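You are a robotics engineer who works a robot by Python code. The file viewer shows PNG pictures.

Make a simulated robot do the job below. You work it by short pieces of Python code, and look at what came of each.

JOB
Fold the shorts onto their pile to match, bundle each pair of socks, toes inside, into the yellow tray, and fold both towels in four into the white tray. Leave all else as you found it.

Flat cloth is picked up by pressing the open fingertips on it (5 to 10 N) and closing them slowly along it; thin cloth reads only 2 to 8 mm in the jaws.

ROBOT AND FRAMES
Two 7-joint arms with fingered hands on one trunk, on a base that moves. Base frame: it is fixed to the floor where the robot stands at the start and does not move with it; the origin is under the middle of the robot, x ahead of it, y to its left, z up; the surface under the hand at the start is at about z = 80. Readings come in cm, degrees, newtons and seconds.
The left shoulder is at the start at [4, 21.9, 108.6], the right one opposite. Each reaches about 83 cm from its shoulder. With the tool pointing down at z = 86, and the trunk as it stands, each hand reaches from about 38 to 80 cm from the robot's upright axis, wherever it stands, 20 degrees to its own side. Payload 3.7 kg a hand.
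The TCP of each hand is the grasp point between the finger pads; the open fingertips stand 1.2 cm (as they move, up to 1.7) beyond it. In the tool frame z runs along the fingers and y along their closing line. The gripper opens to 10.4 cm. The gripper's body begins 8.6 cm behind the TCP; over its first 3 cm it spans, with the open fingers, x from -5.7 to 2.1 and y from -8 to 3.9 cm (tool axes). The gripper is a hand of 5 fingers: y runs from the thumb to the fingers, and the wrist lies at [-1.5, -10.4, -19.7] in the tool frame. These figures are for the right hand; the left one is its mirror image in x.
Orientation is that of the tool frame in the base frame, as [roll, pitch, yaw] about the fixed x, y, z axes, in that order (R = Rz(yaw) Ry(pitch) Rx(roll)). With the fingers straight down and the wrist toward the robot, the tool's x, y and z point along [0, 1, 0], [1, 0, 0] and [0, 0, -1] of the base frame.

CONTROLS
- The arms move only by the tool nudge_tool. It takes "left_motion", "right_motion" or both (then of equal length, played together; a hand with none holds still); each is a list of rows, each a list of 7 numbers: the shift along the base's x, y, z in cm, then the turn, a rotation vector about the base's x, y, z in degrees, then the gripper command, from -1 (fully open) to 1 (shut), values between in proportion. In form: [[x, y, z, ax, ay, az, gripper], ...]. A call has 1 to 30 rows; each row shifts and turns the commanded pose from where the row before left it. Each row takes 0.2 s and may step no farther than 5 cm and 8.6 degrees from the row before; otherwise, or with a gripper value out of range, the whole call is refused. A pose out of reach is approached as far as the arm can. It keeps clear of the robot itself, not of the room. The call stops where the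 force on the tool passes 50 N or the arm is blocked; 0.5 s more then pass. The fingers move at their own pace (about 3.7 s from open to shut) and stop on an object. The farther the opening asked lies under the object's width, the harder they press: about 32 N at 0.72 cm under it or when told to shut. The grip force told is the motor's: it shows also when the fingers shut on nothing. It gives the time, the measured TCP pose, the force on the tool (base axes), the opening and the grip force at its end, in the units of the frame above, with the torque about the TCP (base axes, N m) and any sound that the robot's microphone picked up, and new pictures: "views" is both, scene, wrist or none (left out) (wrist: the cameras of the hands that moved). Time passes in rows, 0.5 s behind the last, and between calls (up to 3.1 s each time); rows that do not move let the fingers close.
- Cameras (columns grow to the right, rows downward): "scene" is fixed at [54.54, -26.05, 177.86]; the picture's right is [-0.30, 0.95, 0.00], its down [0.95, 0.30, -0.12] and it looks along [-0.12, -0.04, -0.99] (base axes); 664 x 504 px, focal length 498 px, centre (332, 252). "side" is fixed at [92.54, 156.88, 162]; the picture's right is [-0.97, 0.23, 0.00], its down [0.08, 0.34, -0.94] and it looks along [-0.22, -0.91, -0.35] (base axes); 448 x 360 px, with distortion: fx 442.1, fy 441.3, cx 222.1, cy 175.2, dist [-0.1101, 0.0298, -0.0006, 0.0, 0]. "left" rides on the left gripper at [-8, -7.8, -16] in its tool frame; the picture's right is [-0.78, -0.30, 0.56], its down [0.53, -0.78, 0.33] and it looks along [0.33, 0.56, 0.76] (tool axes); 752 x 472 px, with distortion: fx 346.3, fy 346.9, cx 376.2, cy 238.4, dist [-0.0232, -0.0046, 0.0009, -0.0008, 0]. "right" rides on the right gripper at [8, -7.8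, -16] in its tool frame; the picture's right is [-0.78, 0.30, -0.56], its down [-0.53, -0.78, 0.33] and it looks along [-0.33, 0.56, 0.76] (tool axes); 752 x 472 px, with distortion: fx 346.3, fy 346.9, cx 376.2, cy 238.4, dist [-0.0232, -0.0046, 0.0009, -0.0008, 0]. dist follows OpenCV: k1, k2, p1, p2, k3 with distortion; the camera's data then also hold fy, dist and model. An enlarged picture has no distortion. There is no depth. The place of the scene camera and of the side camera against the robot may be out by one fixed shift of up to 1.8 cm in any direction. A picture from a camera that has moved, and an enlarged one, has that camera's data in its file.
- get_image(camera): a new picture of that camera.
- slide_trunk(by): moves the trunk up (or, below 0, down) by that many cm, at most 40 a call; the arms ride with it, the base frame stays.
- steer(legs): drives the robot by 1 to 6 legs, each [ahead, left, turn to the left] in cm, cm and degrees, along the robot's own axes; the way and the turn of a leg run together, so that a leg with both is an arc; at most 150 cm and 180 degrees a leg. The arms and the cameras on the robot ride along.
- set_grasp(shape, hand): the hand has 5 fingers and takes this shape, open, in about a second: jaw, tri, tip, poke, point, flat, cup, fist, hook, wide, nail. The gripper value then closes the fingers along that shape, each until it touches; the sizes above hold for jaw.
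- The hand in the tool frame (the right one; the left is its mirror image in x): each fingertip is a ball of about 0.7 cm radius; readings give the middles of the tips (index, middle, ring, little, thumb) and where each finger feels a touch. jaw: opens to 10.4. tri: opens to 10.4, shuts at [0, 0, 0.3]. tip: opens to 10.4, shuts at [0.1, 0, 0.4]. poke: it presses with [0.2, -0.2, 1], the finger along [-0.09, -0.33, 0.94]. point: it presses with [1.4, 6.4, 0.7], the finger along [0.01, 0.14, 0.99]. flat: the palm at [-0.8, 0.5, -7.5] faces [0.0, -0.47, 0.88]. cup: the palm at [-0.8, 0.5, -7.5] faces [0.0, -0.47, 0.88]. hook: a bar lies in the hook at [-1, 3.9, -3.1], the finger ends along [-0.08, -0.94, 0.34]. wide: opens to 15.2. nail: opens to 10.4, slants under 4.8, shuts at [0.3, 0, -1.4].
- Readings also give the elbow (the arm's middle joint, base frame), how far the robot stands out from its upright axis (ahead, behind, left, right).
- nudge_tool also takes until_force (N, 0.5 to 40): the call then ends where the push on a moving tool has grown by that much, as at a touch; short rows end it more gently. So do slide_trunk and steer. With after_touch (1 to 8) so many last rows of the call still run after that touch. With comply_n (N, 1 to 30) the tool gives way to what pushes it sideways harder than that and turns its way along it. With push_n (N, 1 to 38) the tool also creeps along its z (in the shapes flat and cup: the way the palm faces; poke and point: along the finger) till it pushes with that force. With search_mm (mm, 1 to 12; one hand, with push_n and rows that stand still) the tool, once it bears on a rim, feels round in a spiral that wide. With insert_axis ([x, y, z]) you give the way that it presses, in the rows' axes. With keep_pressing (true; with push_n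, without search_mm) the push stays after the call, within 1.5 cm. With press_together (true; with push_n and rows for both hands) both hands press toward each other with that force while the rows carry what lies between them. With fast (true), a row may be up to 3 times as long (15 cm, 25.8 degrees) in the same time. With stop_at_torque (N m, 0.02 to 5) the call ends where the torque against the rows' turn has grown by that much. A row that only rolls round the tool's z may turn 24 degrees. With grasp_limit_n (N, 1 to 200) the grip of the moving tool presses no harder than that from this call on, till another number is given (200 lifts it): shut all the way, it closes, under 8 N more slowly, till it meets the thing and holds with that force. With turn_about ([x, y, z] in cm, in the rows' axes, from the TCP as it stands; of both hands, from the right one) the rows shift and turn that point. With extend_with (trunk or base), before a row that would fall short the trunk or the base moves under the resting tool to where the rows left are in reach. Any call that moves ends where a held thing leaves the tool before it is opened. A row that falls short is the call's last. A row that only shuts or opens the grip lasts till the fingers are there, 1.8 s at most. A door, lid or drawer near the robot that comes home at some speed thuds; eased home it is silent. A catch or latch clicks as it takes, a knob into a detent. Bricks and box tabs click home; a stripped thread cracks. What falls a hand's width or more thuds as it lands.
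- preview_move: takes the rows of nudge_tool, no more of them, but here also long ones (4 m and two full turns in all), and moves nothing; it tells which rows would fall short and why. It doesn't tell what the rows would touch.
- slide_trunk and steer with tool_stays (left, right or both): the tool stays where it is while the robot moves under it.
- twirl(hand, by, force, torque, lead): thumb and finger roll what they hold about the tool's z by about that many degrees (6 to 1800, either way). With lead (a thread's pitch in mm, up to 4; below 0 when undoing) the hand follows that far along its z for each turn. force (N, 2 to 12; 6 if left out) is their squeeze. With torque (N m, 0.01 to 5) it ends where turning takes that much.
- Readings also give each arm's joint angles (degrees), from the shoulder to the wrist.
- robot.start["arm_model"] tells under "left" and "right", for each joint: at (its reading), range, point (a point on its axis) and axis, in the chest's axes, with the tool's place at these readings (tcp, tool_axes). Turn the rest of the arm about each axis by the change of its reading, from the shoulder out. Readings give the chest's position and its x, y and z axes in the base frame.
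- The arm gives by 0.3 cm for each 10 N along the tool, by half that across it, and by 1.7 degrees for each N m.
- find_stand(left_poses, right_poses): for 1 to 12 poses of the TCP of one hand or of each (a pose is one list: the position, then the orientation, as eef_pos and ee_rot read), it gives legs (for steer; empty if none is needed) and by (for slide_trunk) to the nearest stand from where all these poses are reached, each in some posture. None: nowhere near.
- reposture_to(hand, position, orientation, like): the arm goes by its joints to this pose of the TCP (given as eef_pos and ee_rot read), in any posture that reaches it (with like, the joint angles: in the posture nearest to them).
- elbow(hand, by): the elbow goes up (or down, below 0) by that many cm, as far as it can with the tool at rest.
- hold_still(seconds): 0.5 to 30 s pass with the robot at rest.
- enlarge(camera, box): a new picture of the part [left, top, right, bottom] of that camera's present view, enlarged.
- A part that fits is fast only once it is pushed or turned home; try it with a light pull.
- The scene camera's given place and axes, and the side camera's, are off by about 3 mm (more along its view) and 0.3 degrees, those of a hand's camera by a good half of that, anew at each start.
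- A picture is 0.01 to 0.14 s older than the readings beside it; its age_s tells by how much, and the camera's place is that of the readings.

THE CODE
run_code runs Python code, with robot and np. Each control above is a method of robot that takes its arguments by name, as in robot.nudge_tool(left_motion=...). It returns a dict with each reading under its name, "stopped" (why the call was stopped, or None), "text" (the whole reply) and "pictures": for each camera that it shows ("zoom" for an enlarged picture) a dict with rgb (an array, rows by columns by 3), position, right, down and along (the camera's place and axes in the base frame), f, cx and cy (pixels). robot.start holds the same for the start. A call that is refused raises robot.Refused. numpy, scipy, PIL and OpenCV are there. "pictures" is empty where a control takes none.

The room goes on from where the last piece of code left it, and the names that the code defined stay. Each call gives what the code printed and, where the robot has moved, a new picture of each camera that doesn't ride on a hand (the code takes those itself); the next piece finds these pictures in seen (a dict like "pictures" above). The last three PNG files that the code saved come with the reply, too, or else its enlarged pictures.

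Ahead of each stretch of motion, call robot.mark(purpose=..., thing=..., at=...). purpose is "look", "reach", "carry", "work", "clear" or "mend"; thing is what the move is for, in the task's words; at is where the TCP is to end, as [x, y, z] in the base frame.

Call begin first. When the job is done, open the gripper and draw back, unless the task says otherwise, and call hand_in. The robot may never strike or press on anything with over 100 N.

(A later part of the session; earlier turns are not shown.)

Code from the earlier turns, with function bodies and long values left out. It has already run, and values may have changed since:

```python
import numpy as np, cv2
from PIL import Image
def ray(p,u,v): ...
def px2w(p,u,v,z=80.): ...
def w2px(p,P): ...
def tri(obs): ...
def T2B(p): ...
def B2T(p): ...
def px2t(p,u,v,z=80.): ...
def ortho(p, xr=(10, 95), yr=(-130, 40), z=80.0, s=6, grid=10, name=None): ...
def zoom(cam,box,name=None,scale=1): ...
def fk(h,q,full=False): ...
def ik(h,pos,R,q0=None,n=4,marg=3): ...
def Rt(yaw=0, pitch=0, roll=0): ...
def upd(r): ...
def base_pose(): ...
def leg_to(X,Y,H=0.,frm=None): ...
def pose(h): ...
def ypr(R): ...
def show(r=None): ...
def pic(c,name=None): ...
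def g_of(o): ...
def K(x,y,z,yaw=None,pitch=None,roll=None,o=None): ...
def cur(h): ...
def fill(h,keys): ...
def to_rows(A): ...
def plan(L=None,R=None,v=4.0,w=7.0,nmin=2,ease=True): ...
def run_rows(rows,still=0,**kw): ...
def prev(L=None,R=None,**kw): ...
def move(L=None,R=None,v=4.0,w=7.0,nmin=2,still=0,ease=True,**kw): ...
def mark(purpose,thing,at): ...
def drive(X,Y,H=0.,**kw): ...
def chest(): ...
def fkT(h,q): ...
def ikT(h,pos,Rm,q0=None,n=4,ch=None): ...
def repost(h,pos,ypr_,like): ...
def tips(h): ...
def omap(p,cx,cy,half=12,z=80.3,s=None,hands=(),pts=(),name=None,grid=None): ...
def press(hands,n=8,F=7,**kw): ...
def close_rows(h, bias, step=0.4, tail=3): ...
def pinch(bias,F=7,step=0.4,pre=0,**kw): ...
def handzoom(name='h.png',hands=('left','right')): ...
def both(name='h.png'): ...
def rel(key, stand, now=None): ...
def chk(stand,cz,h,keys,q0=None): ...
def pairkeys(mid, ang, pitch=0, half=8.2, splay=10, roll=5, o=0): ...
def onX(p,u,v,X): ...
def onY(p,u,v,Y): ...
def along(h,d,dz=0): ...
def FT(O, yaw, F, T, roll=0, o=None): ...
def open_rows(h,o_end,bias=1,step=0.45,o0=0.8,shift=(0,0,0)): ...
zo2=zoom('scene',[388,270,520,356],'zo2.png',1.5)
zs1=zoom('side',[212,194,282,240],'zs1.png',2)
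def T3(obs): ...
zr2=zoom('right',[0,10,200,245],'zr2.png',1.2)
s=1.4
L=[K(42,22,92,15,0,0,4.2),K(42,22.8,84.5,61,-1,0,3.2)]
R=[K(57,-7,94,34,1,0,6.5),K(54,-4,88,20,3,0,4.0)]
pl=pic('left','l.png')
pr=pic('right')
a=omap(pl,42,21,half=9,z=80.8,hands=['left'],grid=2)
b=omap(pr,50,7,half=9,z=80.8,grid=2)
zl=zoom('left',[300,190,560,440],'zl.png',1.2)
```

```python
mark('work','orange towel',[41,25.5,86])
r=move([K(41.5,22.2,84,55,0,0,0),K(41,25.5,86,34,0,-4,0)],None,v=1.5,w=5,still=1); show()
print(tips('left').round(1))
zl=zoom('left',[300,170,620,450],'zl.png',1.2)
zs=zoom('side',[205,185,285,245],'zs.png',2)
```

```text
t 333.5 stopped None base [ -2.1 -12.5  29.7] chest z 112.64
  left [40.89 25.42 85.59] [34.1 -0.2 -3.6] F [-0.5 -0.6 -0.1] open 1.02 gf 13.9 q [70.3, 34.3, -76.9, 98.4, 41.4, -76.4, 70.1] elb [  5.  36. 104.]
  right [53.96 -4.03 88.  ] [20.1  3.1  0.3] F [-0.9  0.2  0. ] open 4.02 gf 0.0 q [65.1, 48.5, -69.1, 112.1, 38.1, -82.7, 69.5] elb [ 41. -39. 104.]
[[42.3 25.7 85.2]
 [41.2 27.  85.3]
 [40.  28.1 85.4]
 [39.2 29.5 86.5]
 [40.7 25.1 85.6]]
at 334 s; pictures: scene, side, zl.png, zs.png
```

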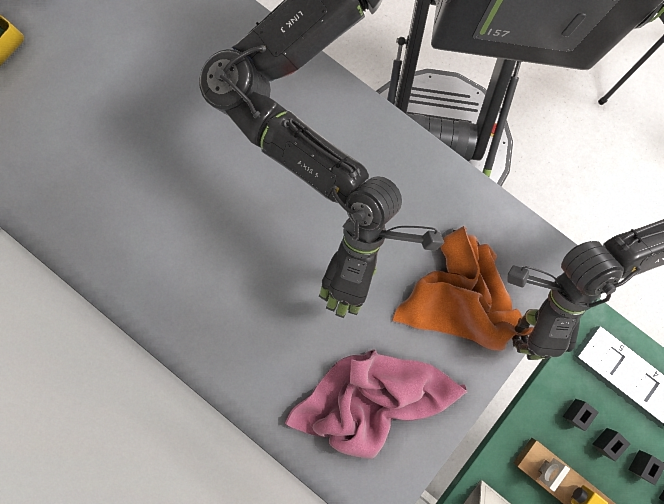

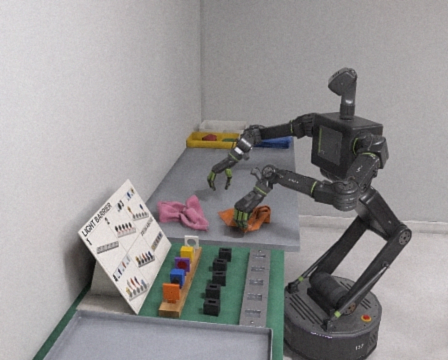

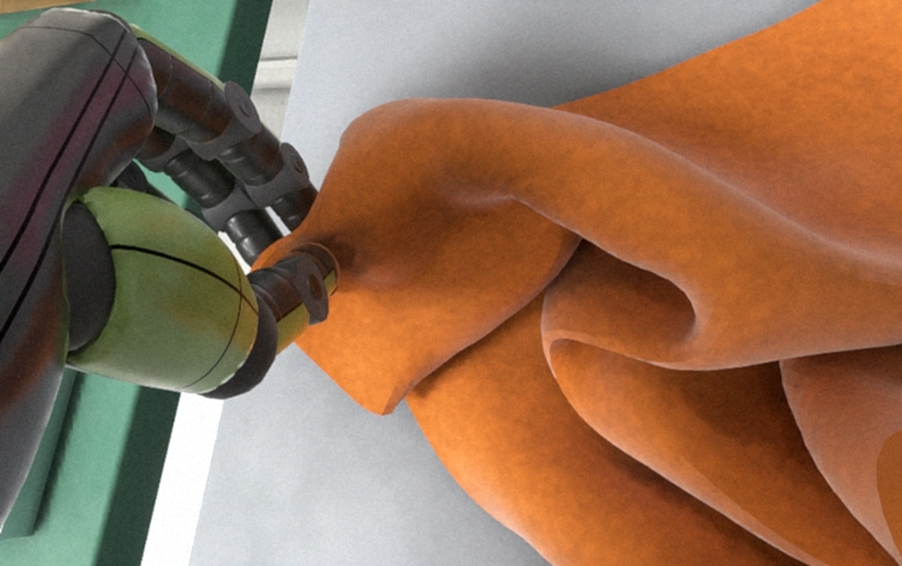

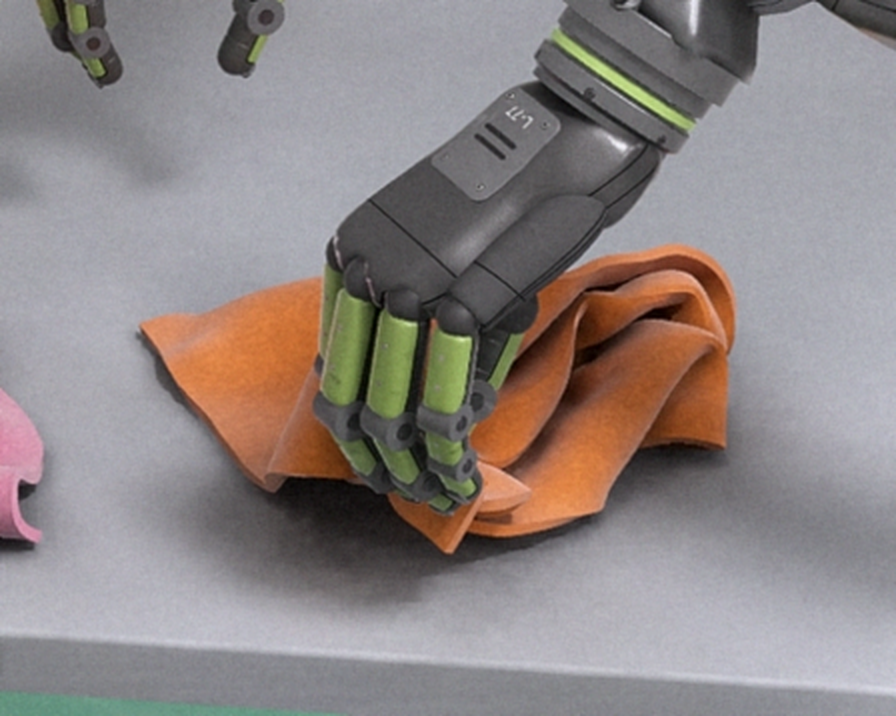

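```python
pr=pic('right'); zr=zoom('right',[20,170,260,360],'zr.png',1.2)
zo=zoom('scene',[380,215,525,360])
a=omap(pr,50,7,half=9,z=80.8,grid=2); b=omap(zo,50,7,half=9,z=80.8,grid=2)
Image.fromarray(np.hstack([a,b])).save('o1.png')
```

```text
at 334 s; pictures: zr.png, o1.png
```

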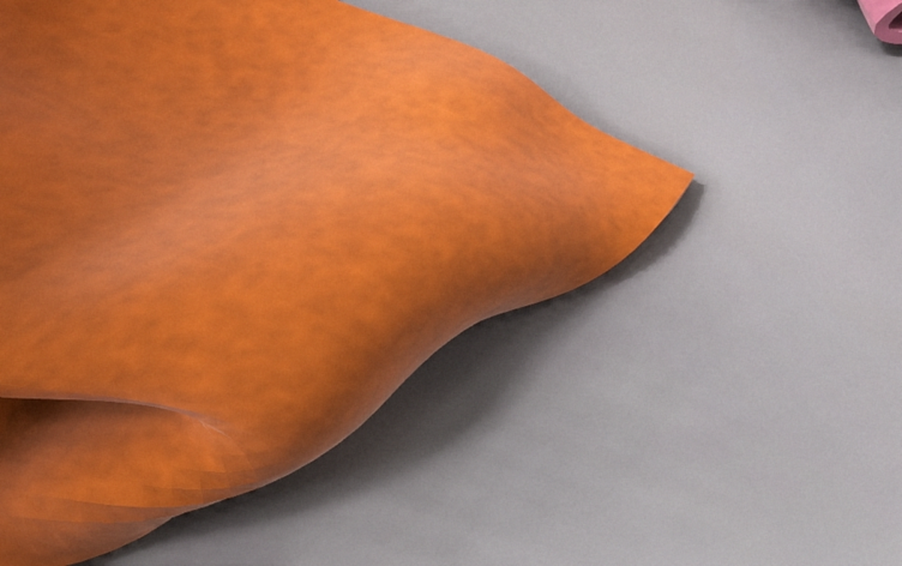

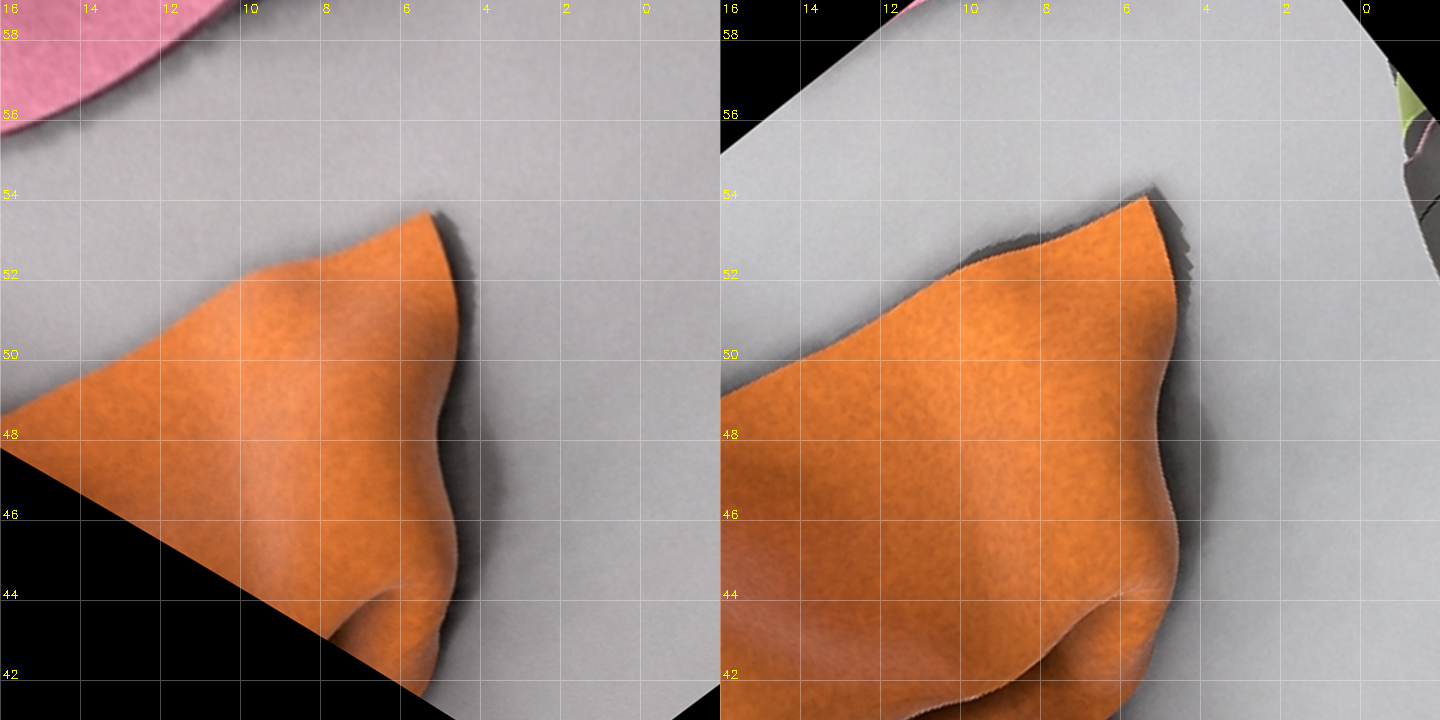

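```python
L=[K(41,25.7,86,20,0,-6,0),K(41,25.8,86,14,0,-8,0)]
R=[K(51.5,3.5,86.3,13,2,0,3.4),K(50,7.1,83.6,10,2,0,3.4)]
prev(L,R)
mark('reach','orange towel',[50,7.1,83.6])
r=move(L,R,v=2.5,w=6); show()
pr=pic('right','r.png')
a=omap(pr,50,7,half=9,z=80.8,hands=['right'],grid=2,name='o1.png'); print(tips('right').round(1))
```

```text
5 rows: every row is in reach
left fingertips at the last pose, as now bent (base frame): [[48.8, 8.5, 85.7], [48.8, 10.2, 85.5], [48.7, 11.9, 85.6], [49.1, 13.5, 86.6], [47.1, 9.1, 86.0]]
right fingertips at the last pose, as now bent (base frame): [[52.0, -11.2, 83.3], [51.7, -12.9, 83.3], [51.4, -14.5, 83.7], [51.3, -16.0, 84.9], [46.5, -10.8, 83.2]]
t 336.1 stopped None base [ -2.1 -12.5  29.7] chest z 112.62
  left [41.05 25.73 86.  ] [14.1 -0.1 -8.2] F [-0.7 -0.7 -0.1] open 1.01 gf 14.1 q [70.5, 39.8, -75.7, 95.4, 56.5, -59.5, 45.0] elb [  2.  37. 105.]
  right [49.93  7.24 83.56] [ 9.9  1.9 -0.5] F [-0.5  0.   0.2] open 3.26 gf 0.1 q [64.9, 23.6, -74.7, 96.2, 28.4, -94.3, 84.1] elb [ 41. -25. 101.]
[[52.2  8.3 83.2]
 [52.5  6.6 83.3]
 [52.9  5.  83.6]
 [53.3  3.4 84.9]
 [47.4  6.9 83.2]]
at 336 s; pictures: scene, side, r.png, o1.png
```

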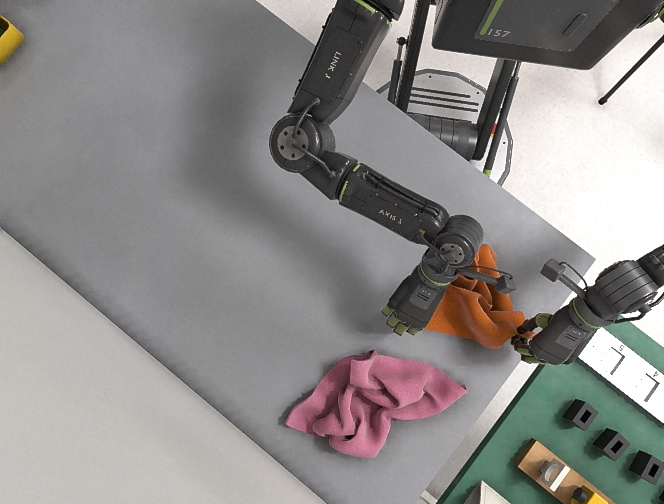

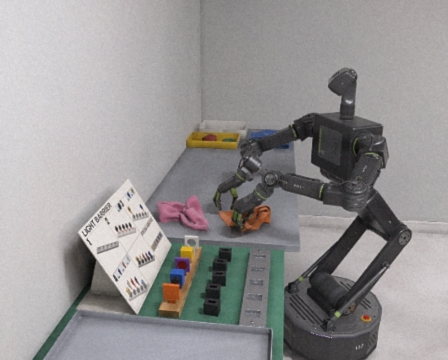

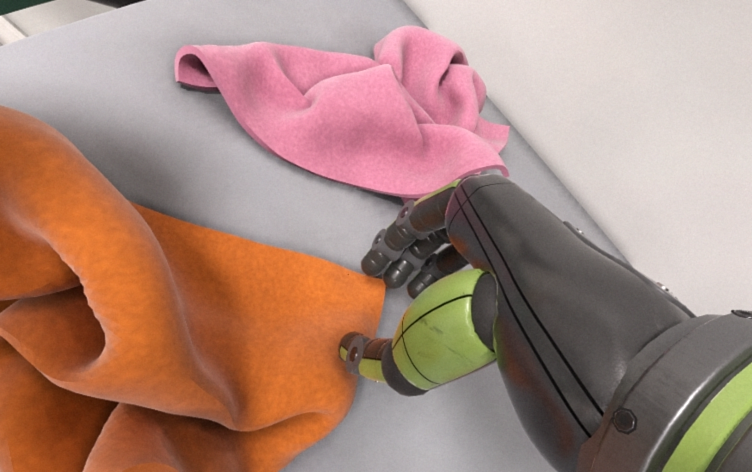

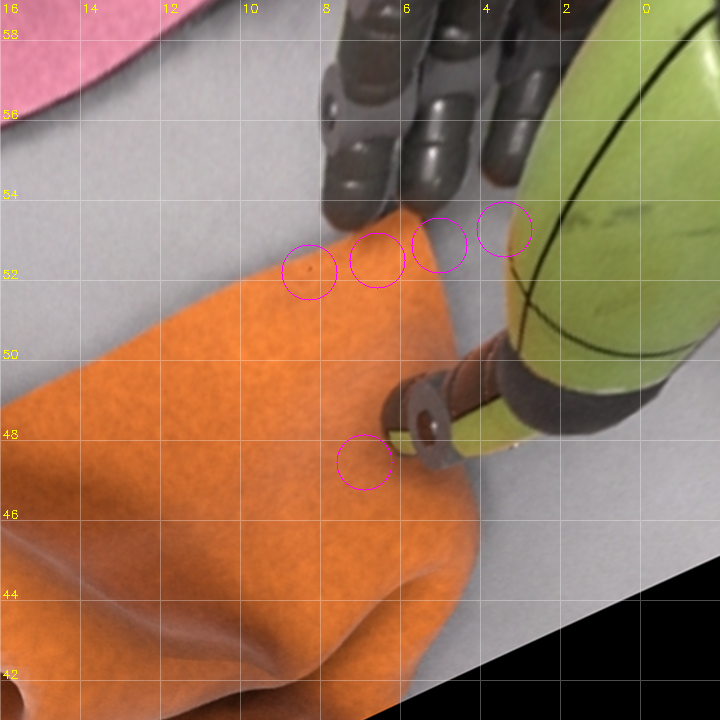

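```python
mark('reach','orange towel',[48.4,6.8,81.3])
r=move(None,[K(49.7,7.0,82.0,12,2,0,3.4)],v=1.5,ease=False)
r=pinch({'right':1},F=7,step=0.3,pre=6,grasp_limit_n=14); show()
print(tips('right').round(1))
zr=zoom('right',[220,190,480,440],'zr.png',1.2)
```

```text
t 341.6 stopped None base [ -2.1 -12.5  29.7] chest z 112.64
  left [41.04 25.78 86.  ] [14.1 -0.1 -8.2] F [-0.3 -0.6 -0.2] open 1.01 gf 13.3 q [70.4, 39.8, -75.7, 95.1, 56.6, -59.4, 44.7] elb [  2.  37. 105.]
  right [48.52  6.72 81.27] [12.1  2.5  0.3] F [1.3 0.1 7.5] open 0.78 gf 14.4 q [61.4, 25.1, -75.9, 99.1, 25.2, -91.9, 85.1] elb [ 41. -26.  99.]
[[49.5  7.6 80.9]
 [49.7  5.8 81. ]
 [49.6  4.2 81.3]
 [50.2  2.7 82.5]
 [48.   6.7 81.1]]
at 342 s; pictures: scene, side, zr.png
```

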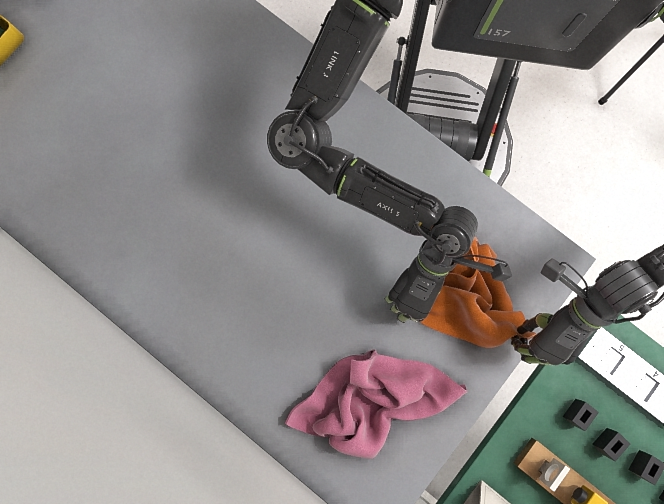

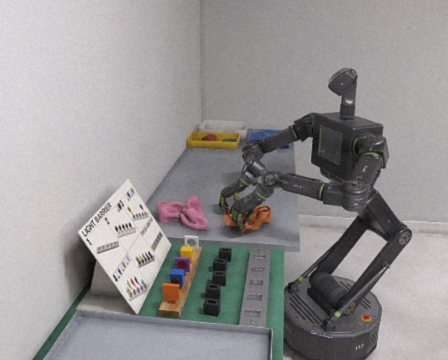

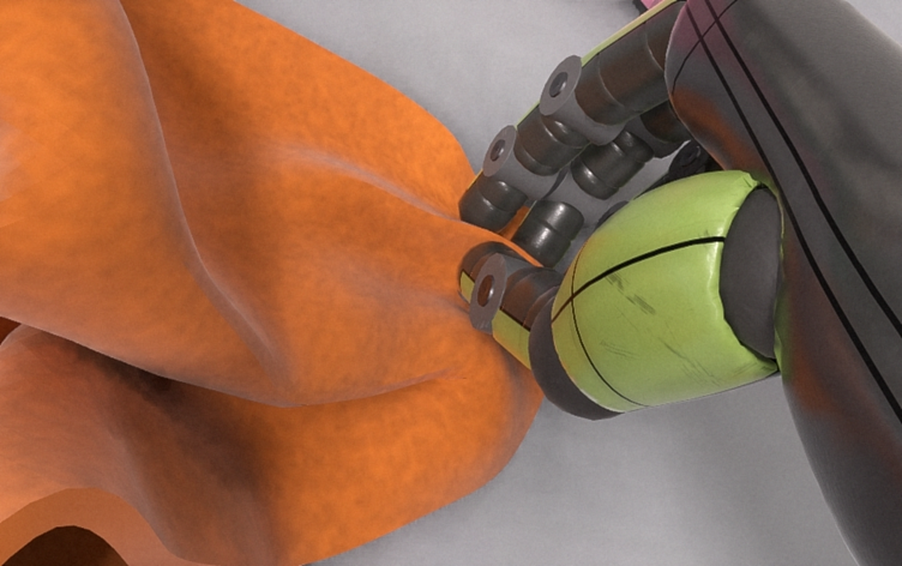

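```python
def sym(ahead,z,half,pitch=0,dl=0,dr=0,side=0,b=None,roll=0,dz=0):
    b=base_pose() if b is None else b
    a=np.radians(b[2]); f=np.array([np.cos(a),np.sin(a)]); l=np.array([-f[1],f[0]])
    m=b[:2]+f*ahead+l*side
    return K(*(m+l*half),z+dz,b[2]+dl,pitch,-roll,0),K(*(m-l*half),z-dz,b[2]+dr,pitch,roll,0)
k1=sym(52,91,11,0,-6,-3,side=2,roll=3); k2=sym(52,103,11.3,0,-2,-2,roll=1)
L=[K(40.5,25.5,86.5,16,0,-7,0),k1[0],k2[0]]; R=[K(48.5,6.5,84,15,2,1,0),k1[1],k2[1]]
prev(L,R)
mark('work','orange towel',k2[0][:3])
r=move(L,R,v=2.2,w=5,still=1); show()
pl=pic('left'); pr=pic('right'); Image.fromarray(np.vstack([pl['rgb'],pr['rgb']])).save('b.png')
zs=zoom('side',[185,130,305,240],'zs.png',2)
```

```text
7 rows: every row is in reach
left fingertips at the last pose, as now bent (base frame): [[44.6, 7.5, 102.6], [44.2, 9.2, 102.7], [43.7, 10.9, 102.9], [43.8, 12.4, 104.1], [42.9, 7.7, 103.0]]
right fingertips at the last pose, as now bent (base frame): [[47.5, -13.6, 102.2], [47.5, -15.3, 102.2], [47.3, -17.0, 102.5], [47.8, -18.6, 103.7], [46.0, -14.3, 102.5]]
t 344.5 stopped None base [ -2.1 -12.5  29.7] chest z 112.64
  left [ 37.49  23.   103.01] [27.5 -0.  -1.1] F [-0.7 -0.5 -0.6] open 1.01 gf 14.5 q [89.6, 35.6, -70.1, 106.7, 61.4, -92.6, 63.2] elb [  5.  37. 113.]
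  right [ 48.56   3.33 102.6 ] [27.6 -0.7  0.9] F [-0.7 -0.1  0.1] open 0.3 gf 13.9 q [82.1, 32.8, -60.8, 107.0, 55.2, -101.4, 63.6] elb [ 44. -29. 110.]
at 345 s; pictures: scene, side, b.png, zs.png
```

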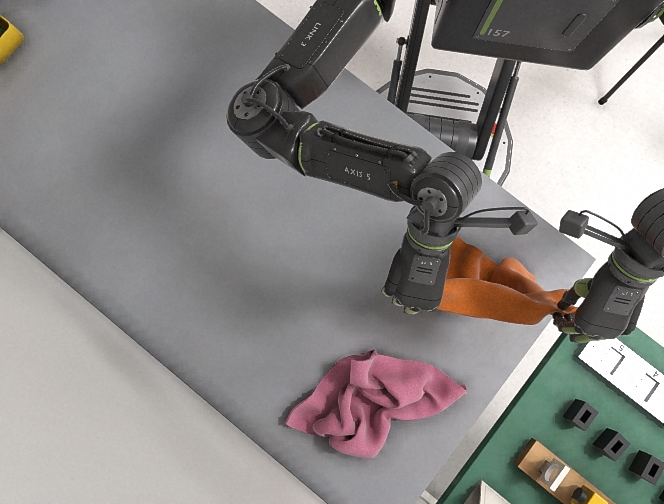

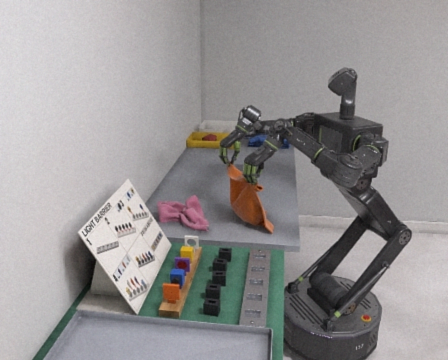

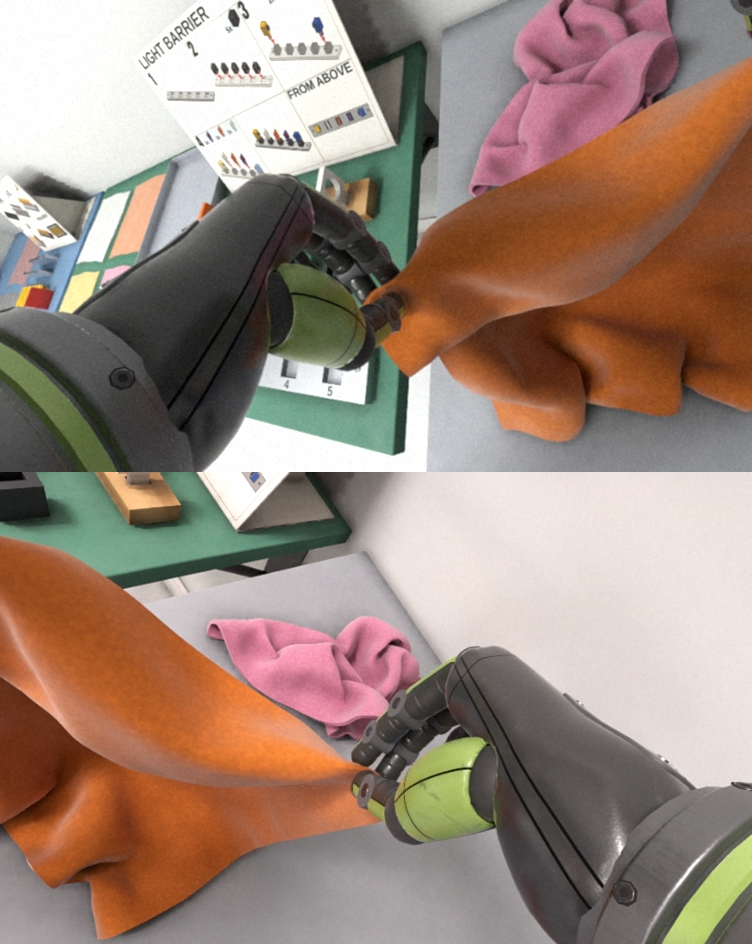

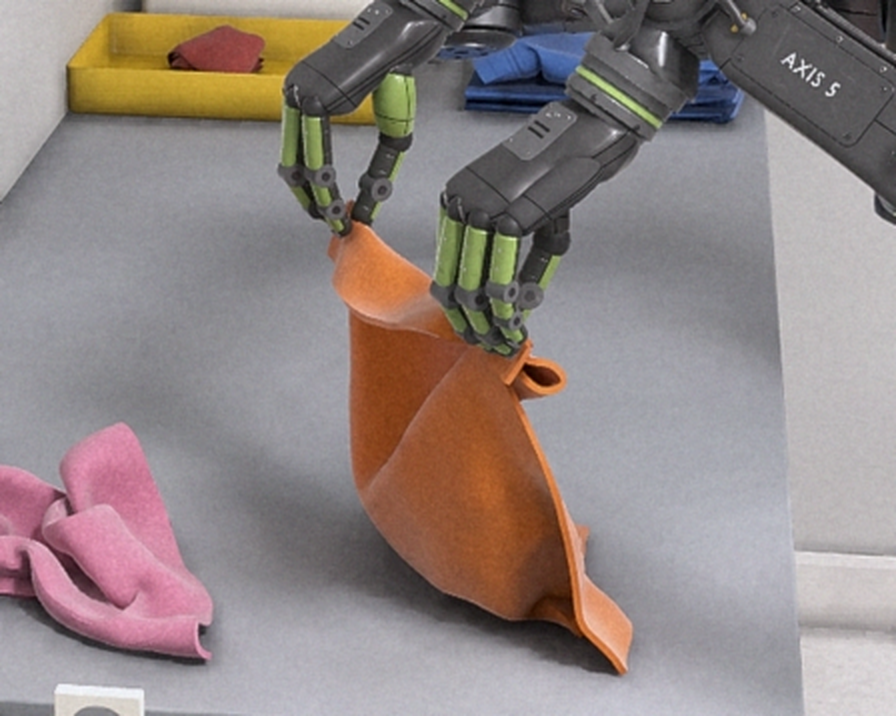

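```python
c=cur('left'); mark('work','orange towel',[c[0],c[1],113])
r=upd(robot.slide_trunk(by=10)); show()
pl=pic('left'); pr=pic('right'); Image.fromarray(np.vstack([pl['rgb'],pr['rgb']])).save('b.png')
zs=zoom('side',[185,110,305,240],'zs.png',2.4)
```

```text
t 347.1 stopped None base [ -2.1 -12.5  29.7] chest z 122.52
  left [ 37.53  23.   112.88] [27.4  0.  -1. ] F [-0.7 -0.5 -0.8] open 1.01 gf 14.5 q [90.0, 35.7, -70.5, 106.8, 61.6, -92.4, 63.4] elb [  5.  37. 123.]
  right [ 48.56   3.3  112.53] [27.6 -0.7  0.9] F [-0.7  0.1  0.1] open 0.3 gf 13.6 q [82.3, 33.0, -60.9, 107.3, 55.3, -101.5, 63.8] elb [ 44. -29. 120.]
at 348 s; pictures: scene, side, b.png, zs.png
```

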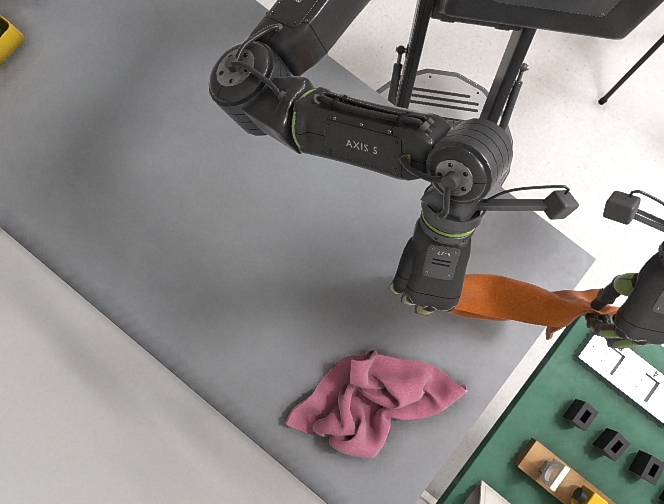

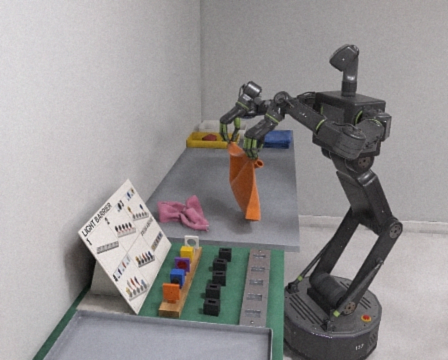

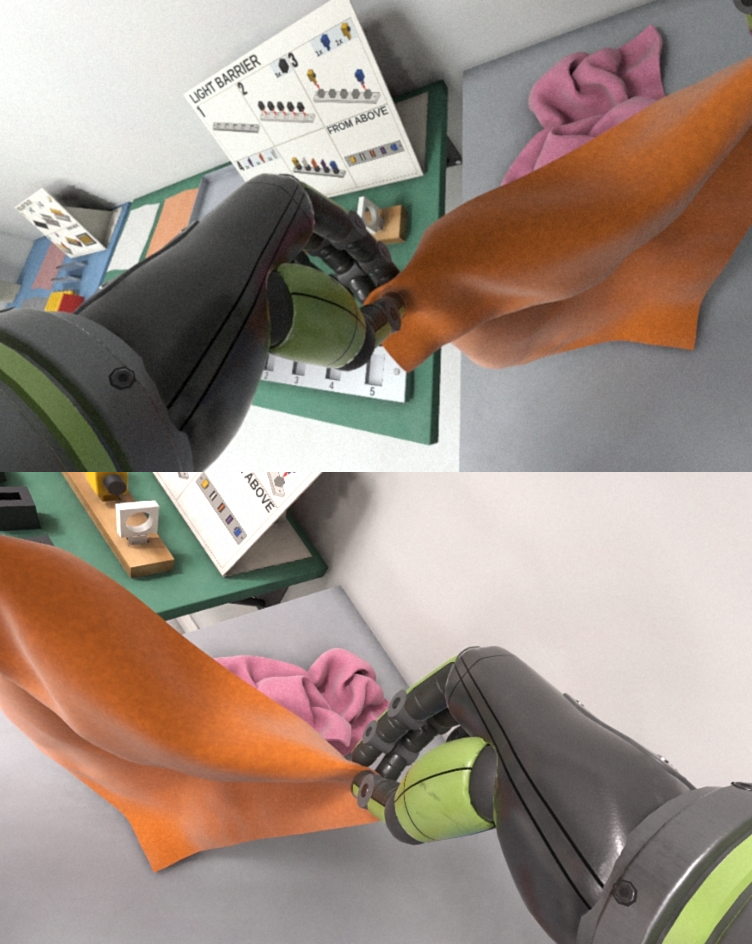

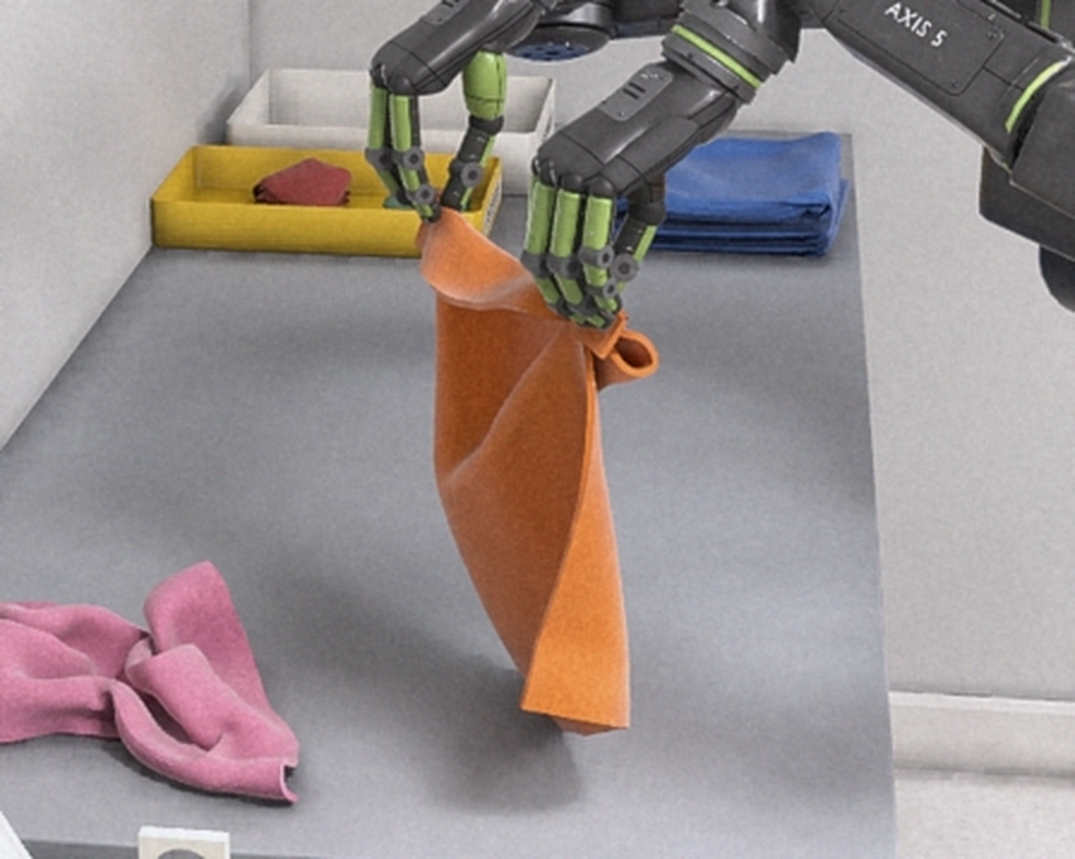

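```python
z1=zoom('side',[243,148,268,172],'z1.png',2)
z2=zoom('left',[350,250,560,400],'z2.png',1.3)
z3=zoom('scene',[440,255,640,360],'z3.png',1.5)
s=2.4
print('C',px2t(zs,523/s,710/s,88))
print('D',T3([(pl,693,350),(pr,157,870-472)]))
```

```text
C [42.01600229 26.1851869  88.        ]
D (array([39.3,  4. , 72.7]), array([0.22, 0.22]))
at 352 s; pictures: z1.png, z2.png, z3.png
```

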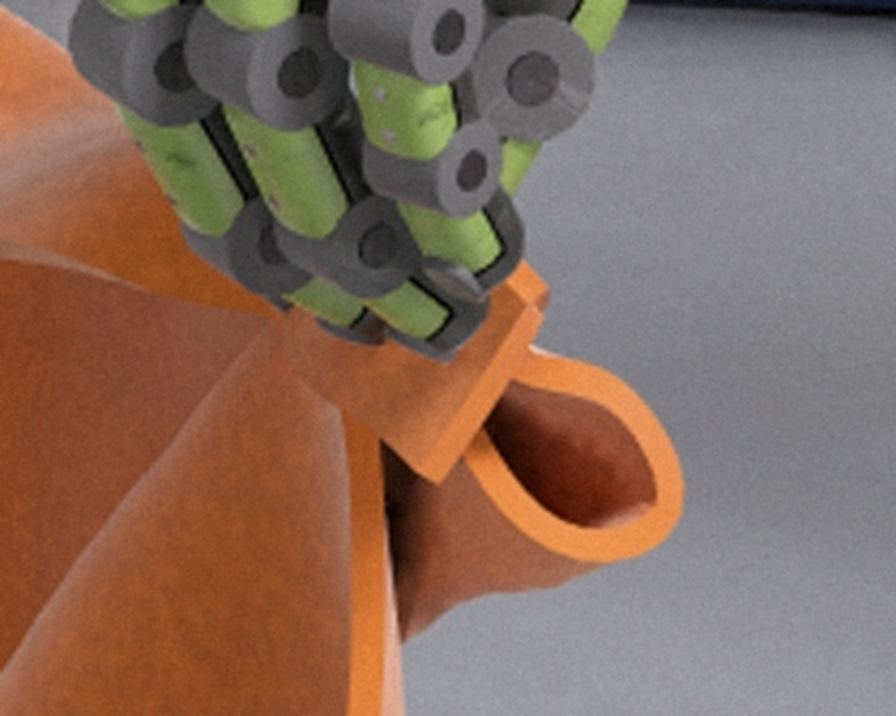

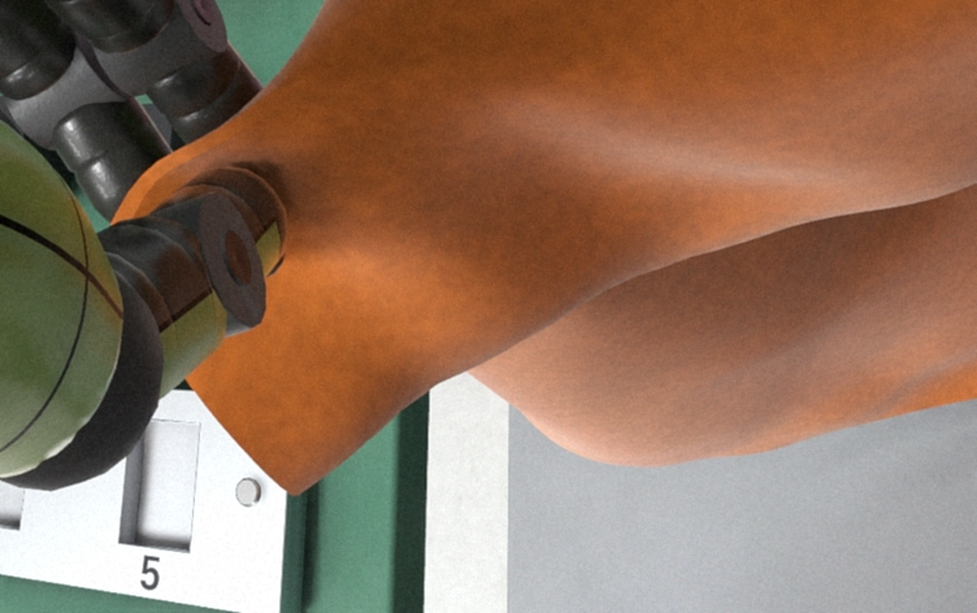

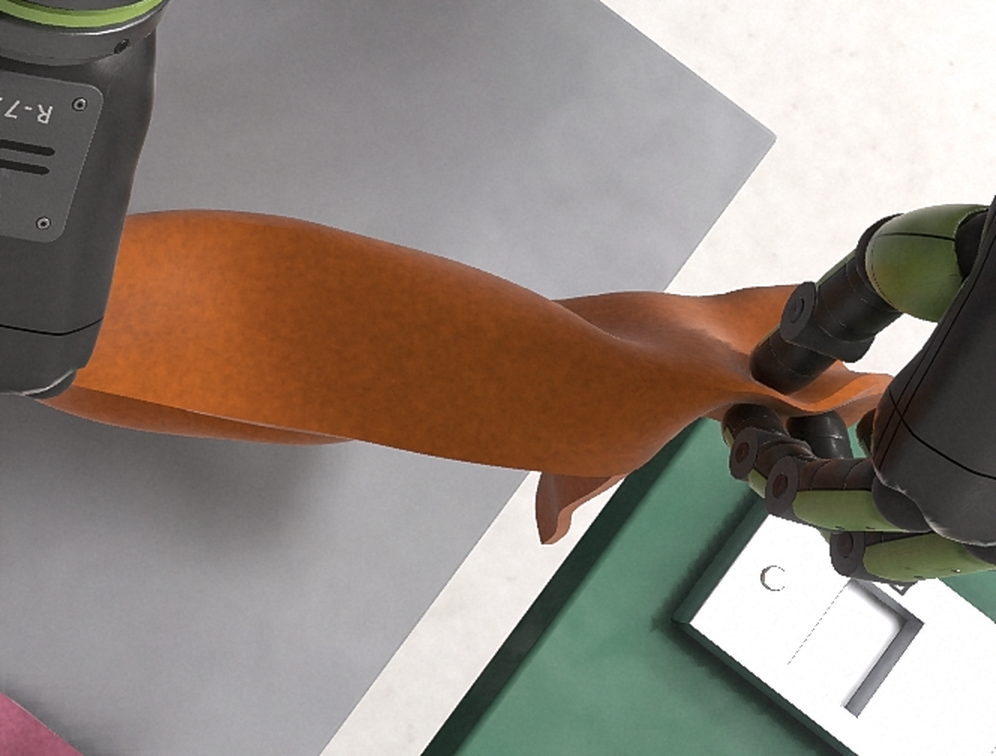

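```python
print('C',T3([(z3,548/1.5,543/1.5),(zs,523/2.4,710/2.4)]))
for nm,p,uv in [('l',pl,(693,350)),('r',pr,(157,398))]:
    for z in (80.3,83,86): 
        P=px2t(p,*uv,z); print(nm,z,P.round(1),(w2px(zs,T2B(P))*2.4).round(0))
z1=zoom('left',[560,180,752,380],'z1.png',1.2)
z2=zoom('right',[0,200,390,420],'z2.png',1.3)
z4=zoom('side',[225,170,275,230],'z4.png',2)
```

```text
C (array([41. , 28.4, 89.2]), array([0.83, 0.83]))
l 80.3 [38.8  5.3 80.3] [598. 682.]
l 83 [38.5  5.7 83. ] [602. 647.]
l 86 [38.2  6.1 86. ] [607. 608.]
r 80.3 [39.   4.2 80.3] [595. 675.]
r 83 [39.   4.4 83. ] [596. 639.]
r 86 [38.9  4.5 86. ] [598. 598.]
at 353 s; pictures: z1.png, z2.png, z4.png
```

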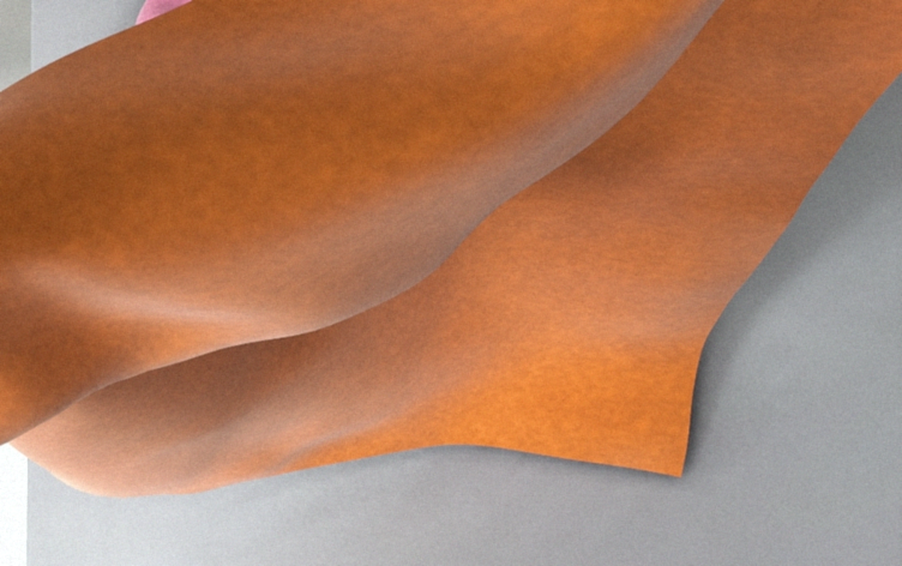

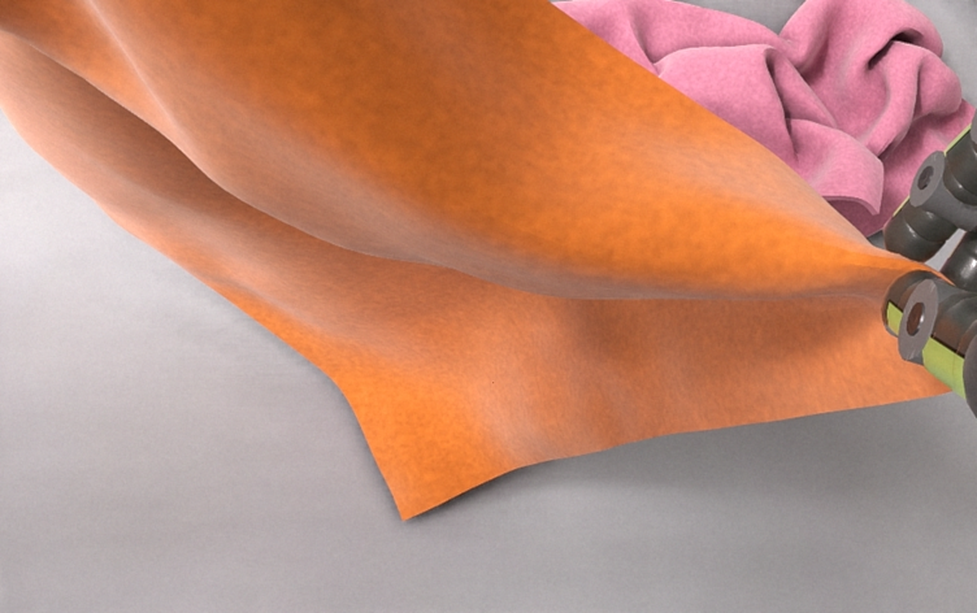

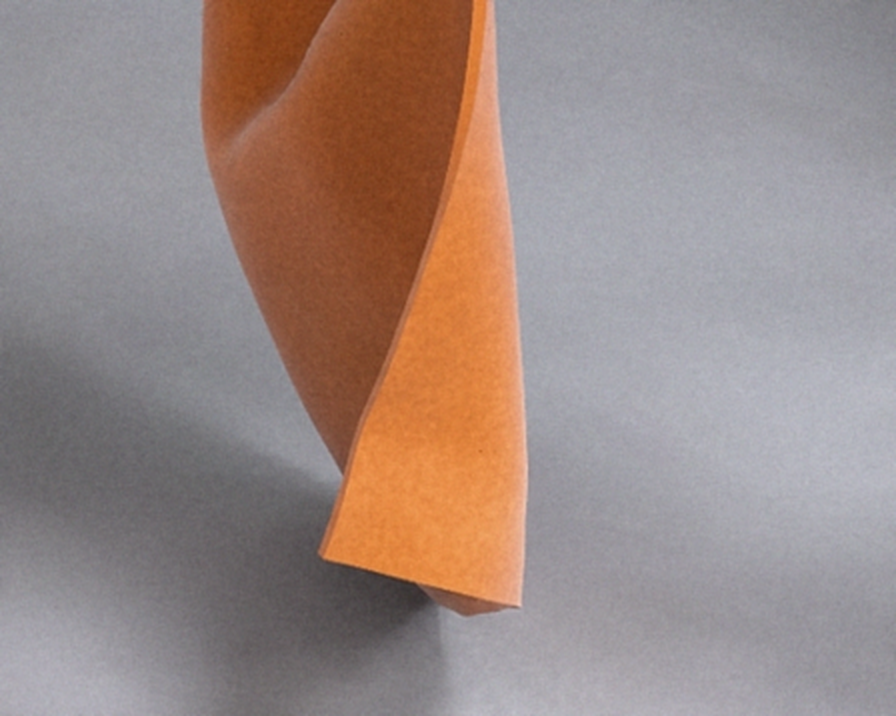

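```python
st=(0,0,0)
qR=[82.3, 33.0, -60.9, 107.3, 55.3, -101.5, 63.8]; qL=[90.0, 35.7, -70.5, 106.8, 61.6, -92.4, 63.4]
chk(st,122.5,'right',[K(46,-11,117,0,10,0),K(42,-11,117,0,15,0),K(38,-11,117,5,20,0),K(35,-11,117,10,20,0)],qR)
chk(st,122.5,'right',[K(60,-11,92,0,10,0),K(66,-11,81.5,0,0,0),K(70,-11,81.5,0,0,0),K(72,-11,81.5,0,5,0),K(75,-11,81.5,0,15,0)],qR)
chk(st,122.5,'left',[K(42,11,107,0,15,0),K(38,11,107,-5,20,0),K(62,11,81.5,0,0,0),K(68,14,81.5,0,-15,0)],qL)
chk(st,112.5,'left',[K(62,11,81.5,0,0,0),K(70,14,81.5,0,-15,0),K(73,14,81.5,0,-15,0)],qL)
```

```text
right [46, -11, 117, 0, 10, 0] err 0.0 [  85.   36.  -59.  124.   54. -108.   71.] elb [ 31. -39. 122.]
right [42, -11, 117, 0, 15, 0] err 0.0 [  86.   37.  -59.  135.   53. -112.   79.] elb [ 30. -39. 122.]
right [38, -11, 117, 5, 20, 0] err 1.87 [109.  43. -80. 141.  64. -97.  90.] elb [ 27. -42. 131.]
right [35, -11, 117, 10, 20, 0] err 3.65 [114.  45. -80. 141.  72. -92.  86.] elb [ 25. -43. 133.]
right [60, -11, 92, 0, 10, 0] err 0.0 [ 62.  31. -75.  92.  25. -68.  66.] elb [ 29. -36. 110.]
right [66, -11, 81.5, 0, 0, 0] err 0.0 [ 61.  14. -74.  52.  36. -50.  48.] elb [ 31. -28. 108.]
right [70, -11, 81.5, 0, 0, 0] err 0.0 [ 65.   3. -71.  26.  44. -42.  33.] elb [ 33. -21. 110.]
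right [72, -11, 81.5, 0, 5, 0] err 0.0 [ 66.  -2. -71.  15.  43. -33.  31.] elb [ 33. -19. 110.]
right [75, -11, 81.5, 0, 15, 0] err 0.66 [ 64.  -6. -58.   7.  21. -19.  38.] elb [ 33. -17. 110.]
left [42, 11, 107, 0, 15, 0] err 0.0 [  80.   41.  -78.  140.   36. -102.   87.] elb [ 29.  41. 118.]
left [38, 11, 107, -5, 20, 0] err 3.56 [ 108.   37. -104.  141.   47.  -89.  103.] elb [ 29.  40. 130.]
left [62, 11, 81.5, 0, 0, 0] err 0.0 [  75.   20. -107.   67.   45.  -46.   73.] elb [ 33.  31. 114.]
left [68, 14, 81.5, 0, -15, 0] err 1.04 [ 71.  -2. -86.   7.  77. -49.  13.] elb [ 34.  19. 113.]
left [62, 11, 81.5, 0, 0, 0] err 0.0 [ 72.  26. -82.  78.  43. -65.  60.] elb [ 32.  34. 104.]
left [70, 14, 81.5, 0, -15, 0] err 0.74 [ 79.  -3. -58.   8.  53. -60.  11.] elb [ 35.  19. 108.]
left [73, 14, 81.5, 0, -15, 0] err 2.82 [ 78.  -4. -38.   7.  32. -57.  10.] elb [ 35.  19. 108.]
at 353 s; pictures: none, as the robot has not moved
```

```python
kl,kr=sym(45,113,11.1,14,-3,3,dz=-4.8)
prev([kl],[kr])
mark('carry','orange towel',[45,-27,108])
r=move([kl],[kr],v=2.5,w=5,still=2); show()
zs=zoom('side',[195,100,315,240],'zs.png',2.2)
pl=pic('left'); pr=pic('right'); Image.fromarray(np.vstack([pl['rgb'],pr['rgb']])).save('b.png')
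```

```text
4 rows: every row is in reach
left fingertips at the last pose, as now bent (base frame): [[37.7, 6.4, 108.2], [37.3, 8.0, 108.3], [36.8, 9.7, 108.5], [36.5, 11.2, 109.7], [35.9, 6.6, 108.2]]
right fingertips at the last pose, as now bent (base frame): [[40.6, -14.2, 117.6], [40.6, -16.1, 117.7], [40.5, -17.7, 117.9], [40.7, -19.3, 119.1], [39.1, -15.2, 117.6]]
t 354.8 stopped None base [ -2.1 -12.5  29.7] chest z 122.73
  left [ 31.39  19.37 108.33] [27.  14.   0.2] F [-0.2 -1.2 -0.1] open 0.91 gf 13.8 q [82.3, 42.4, -76.4, 134.4, 40.3, -95.3, 81.1] elb [  2.  38. 120.]
  right [ 42.46   0.17 117.86] [32.6 14.1  0.2] F [-0.9  0.3 -0.1] open 0.29 gf 13.6 q [89.5, 39.8, -62.2, 130.0, 54.8, -103.3, 73.9] elb [ 44. -33. 123.]
at 355 s; pictures: scene, side, zs.png, b.png
```

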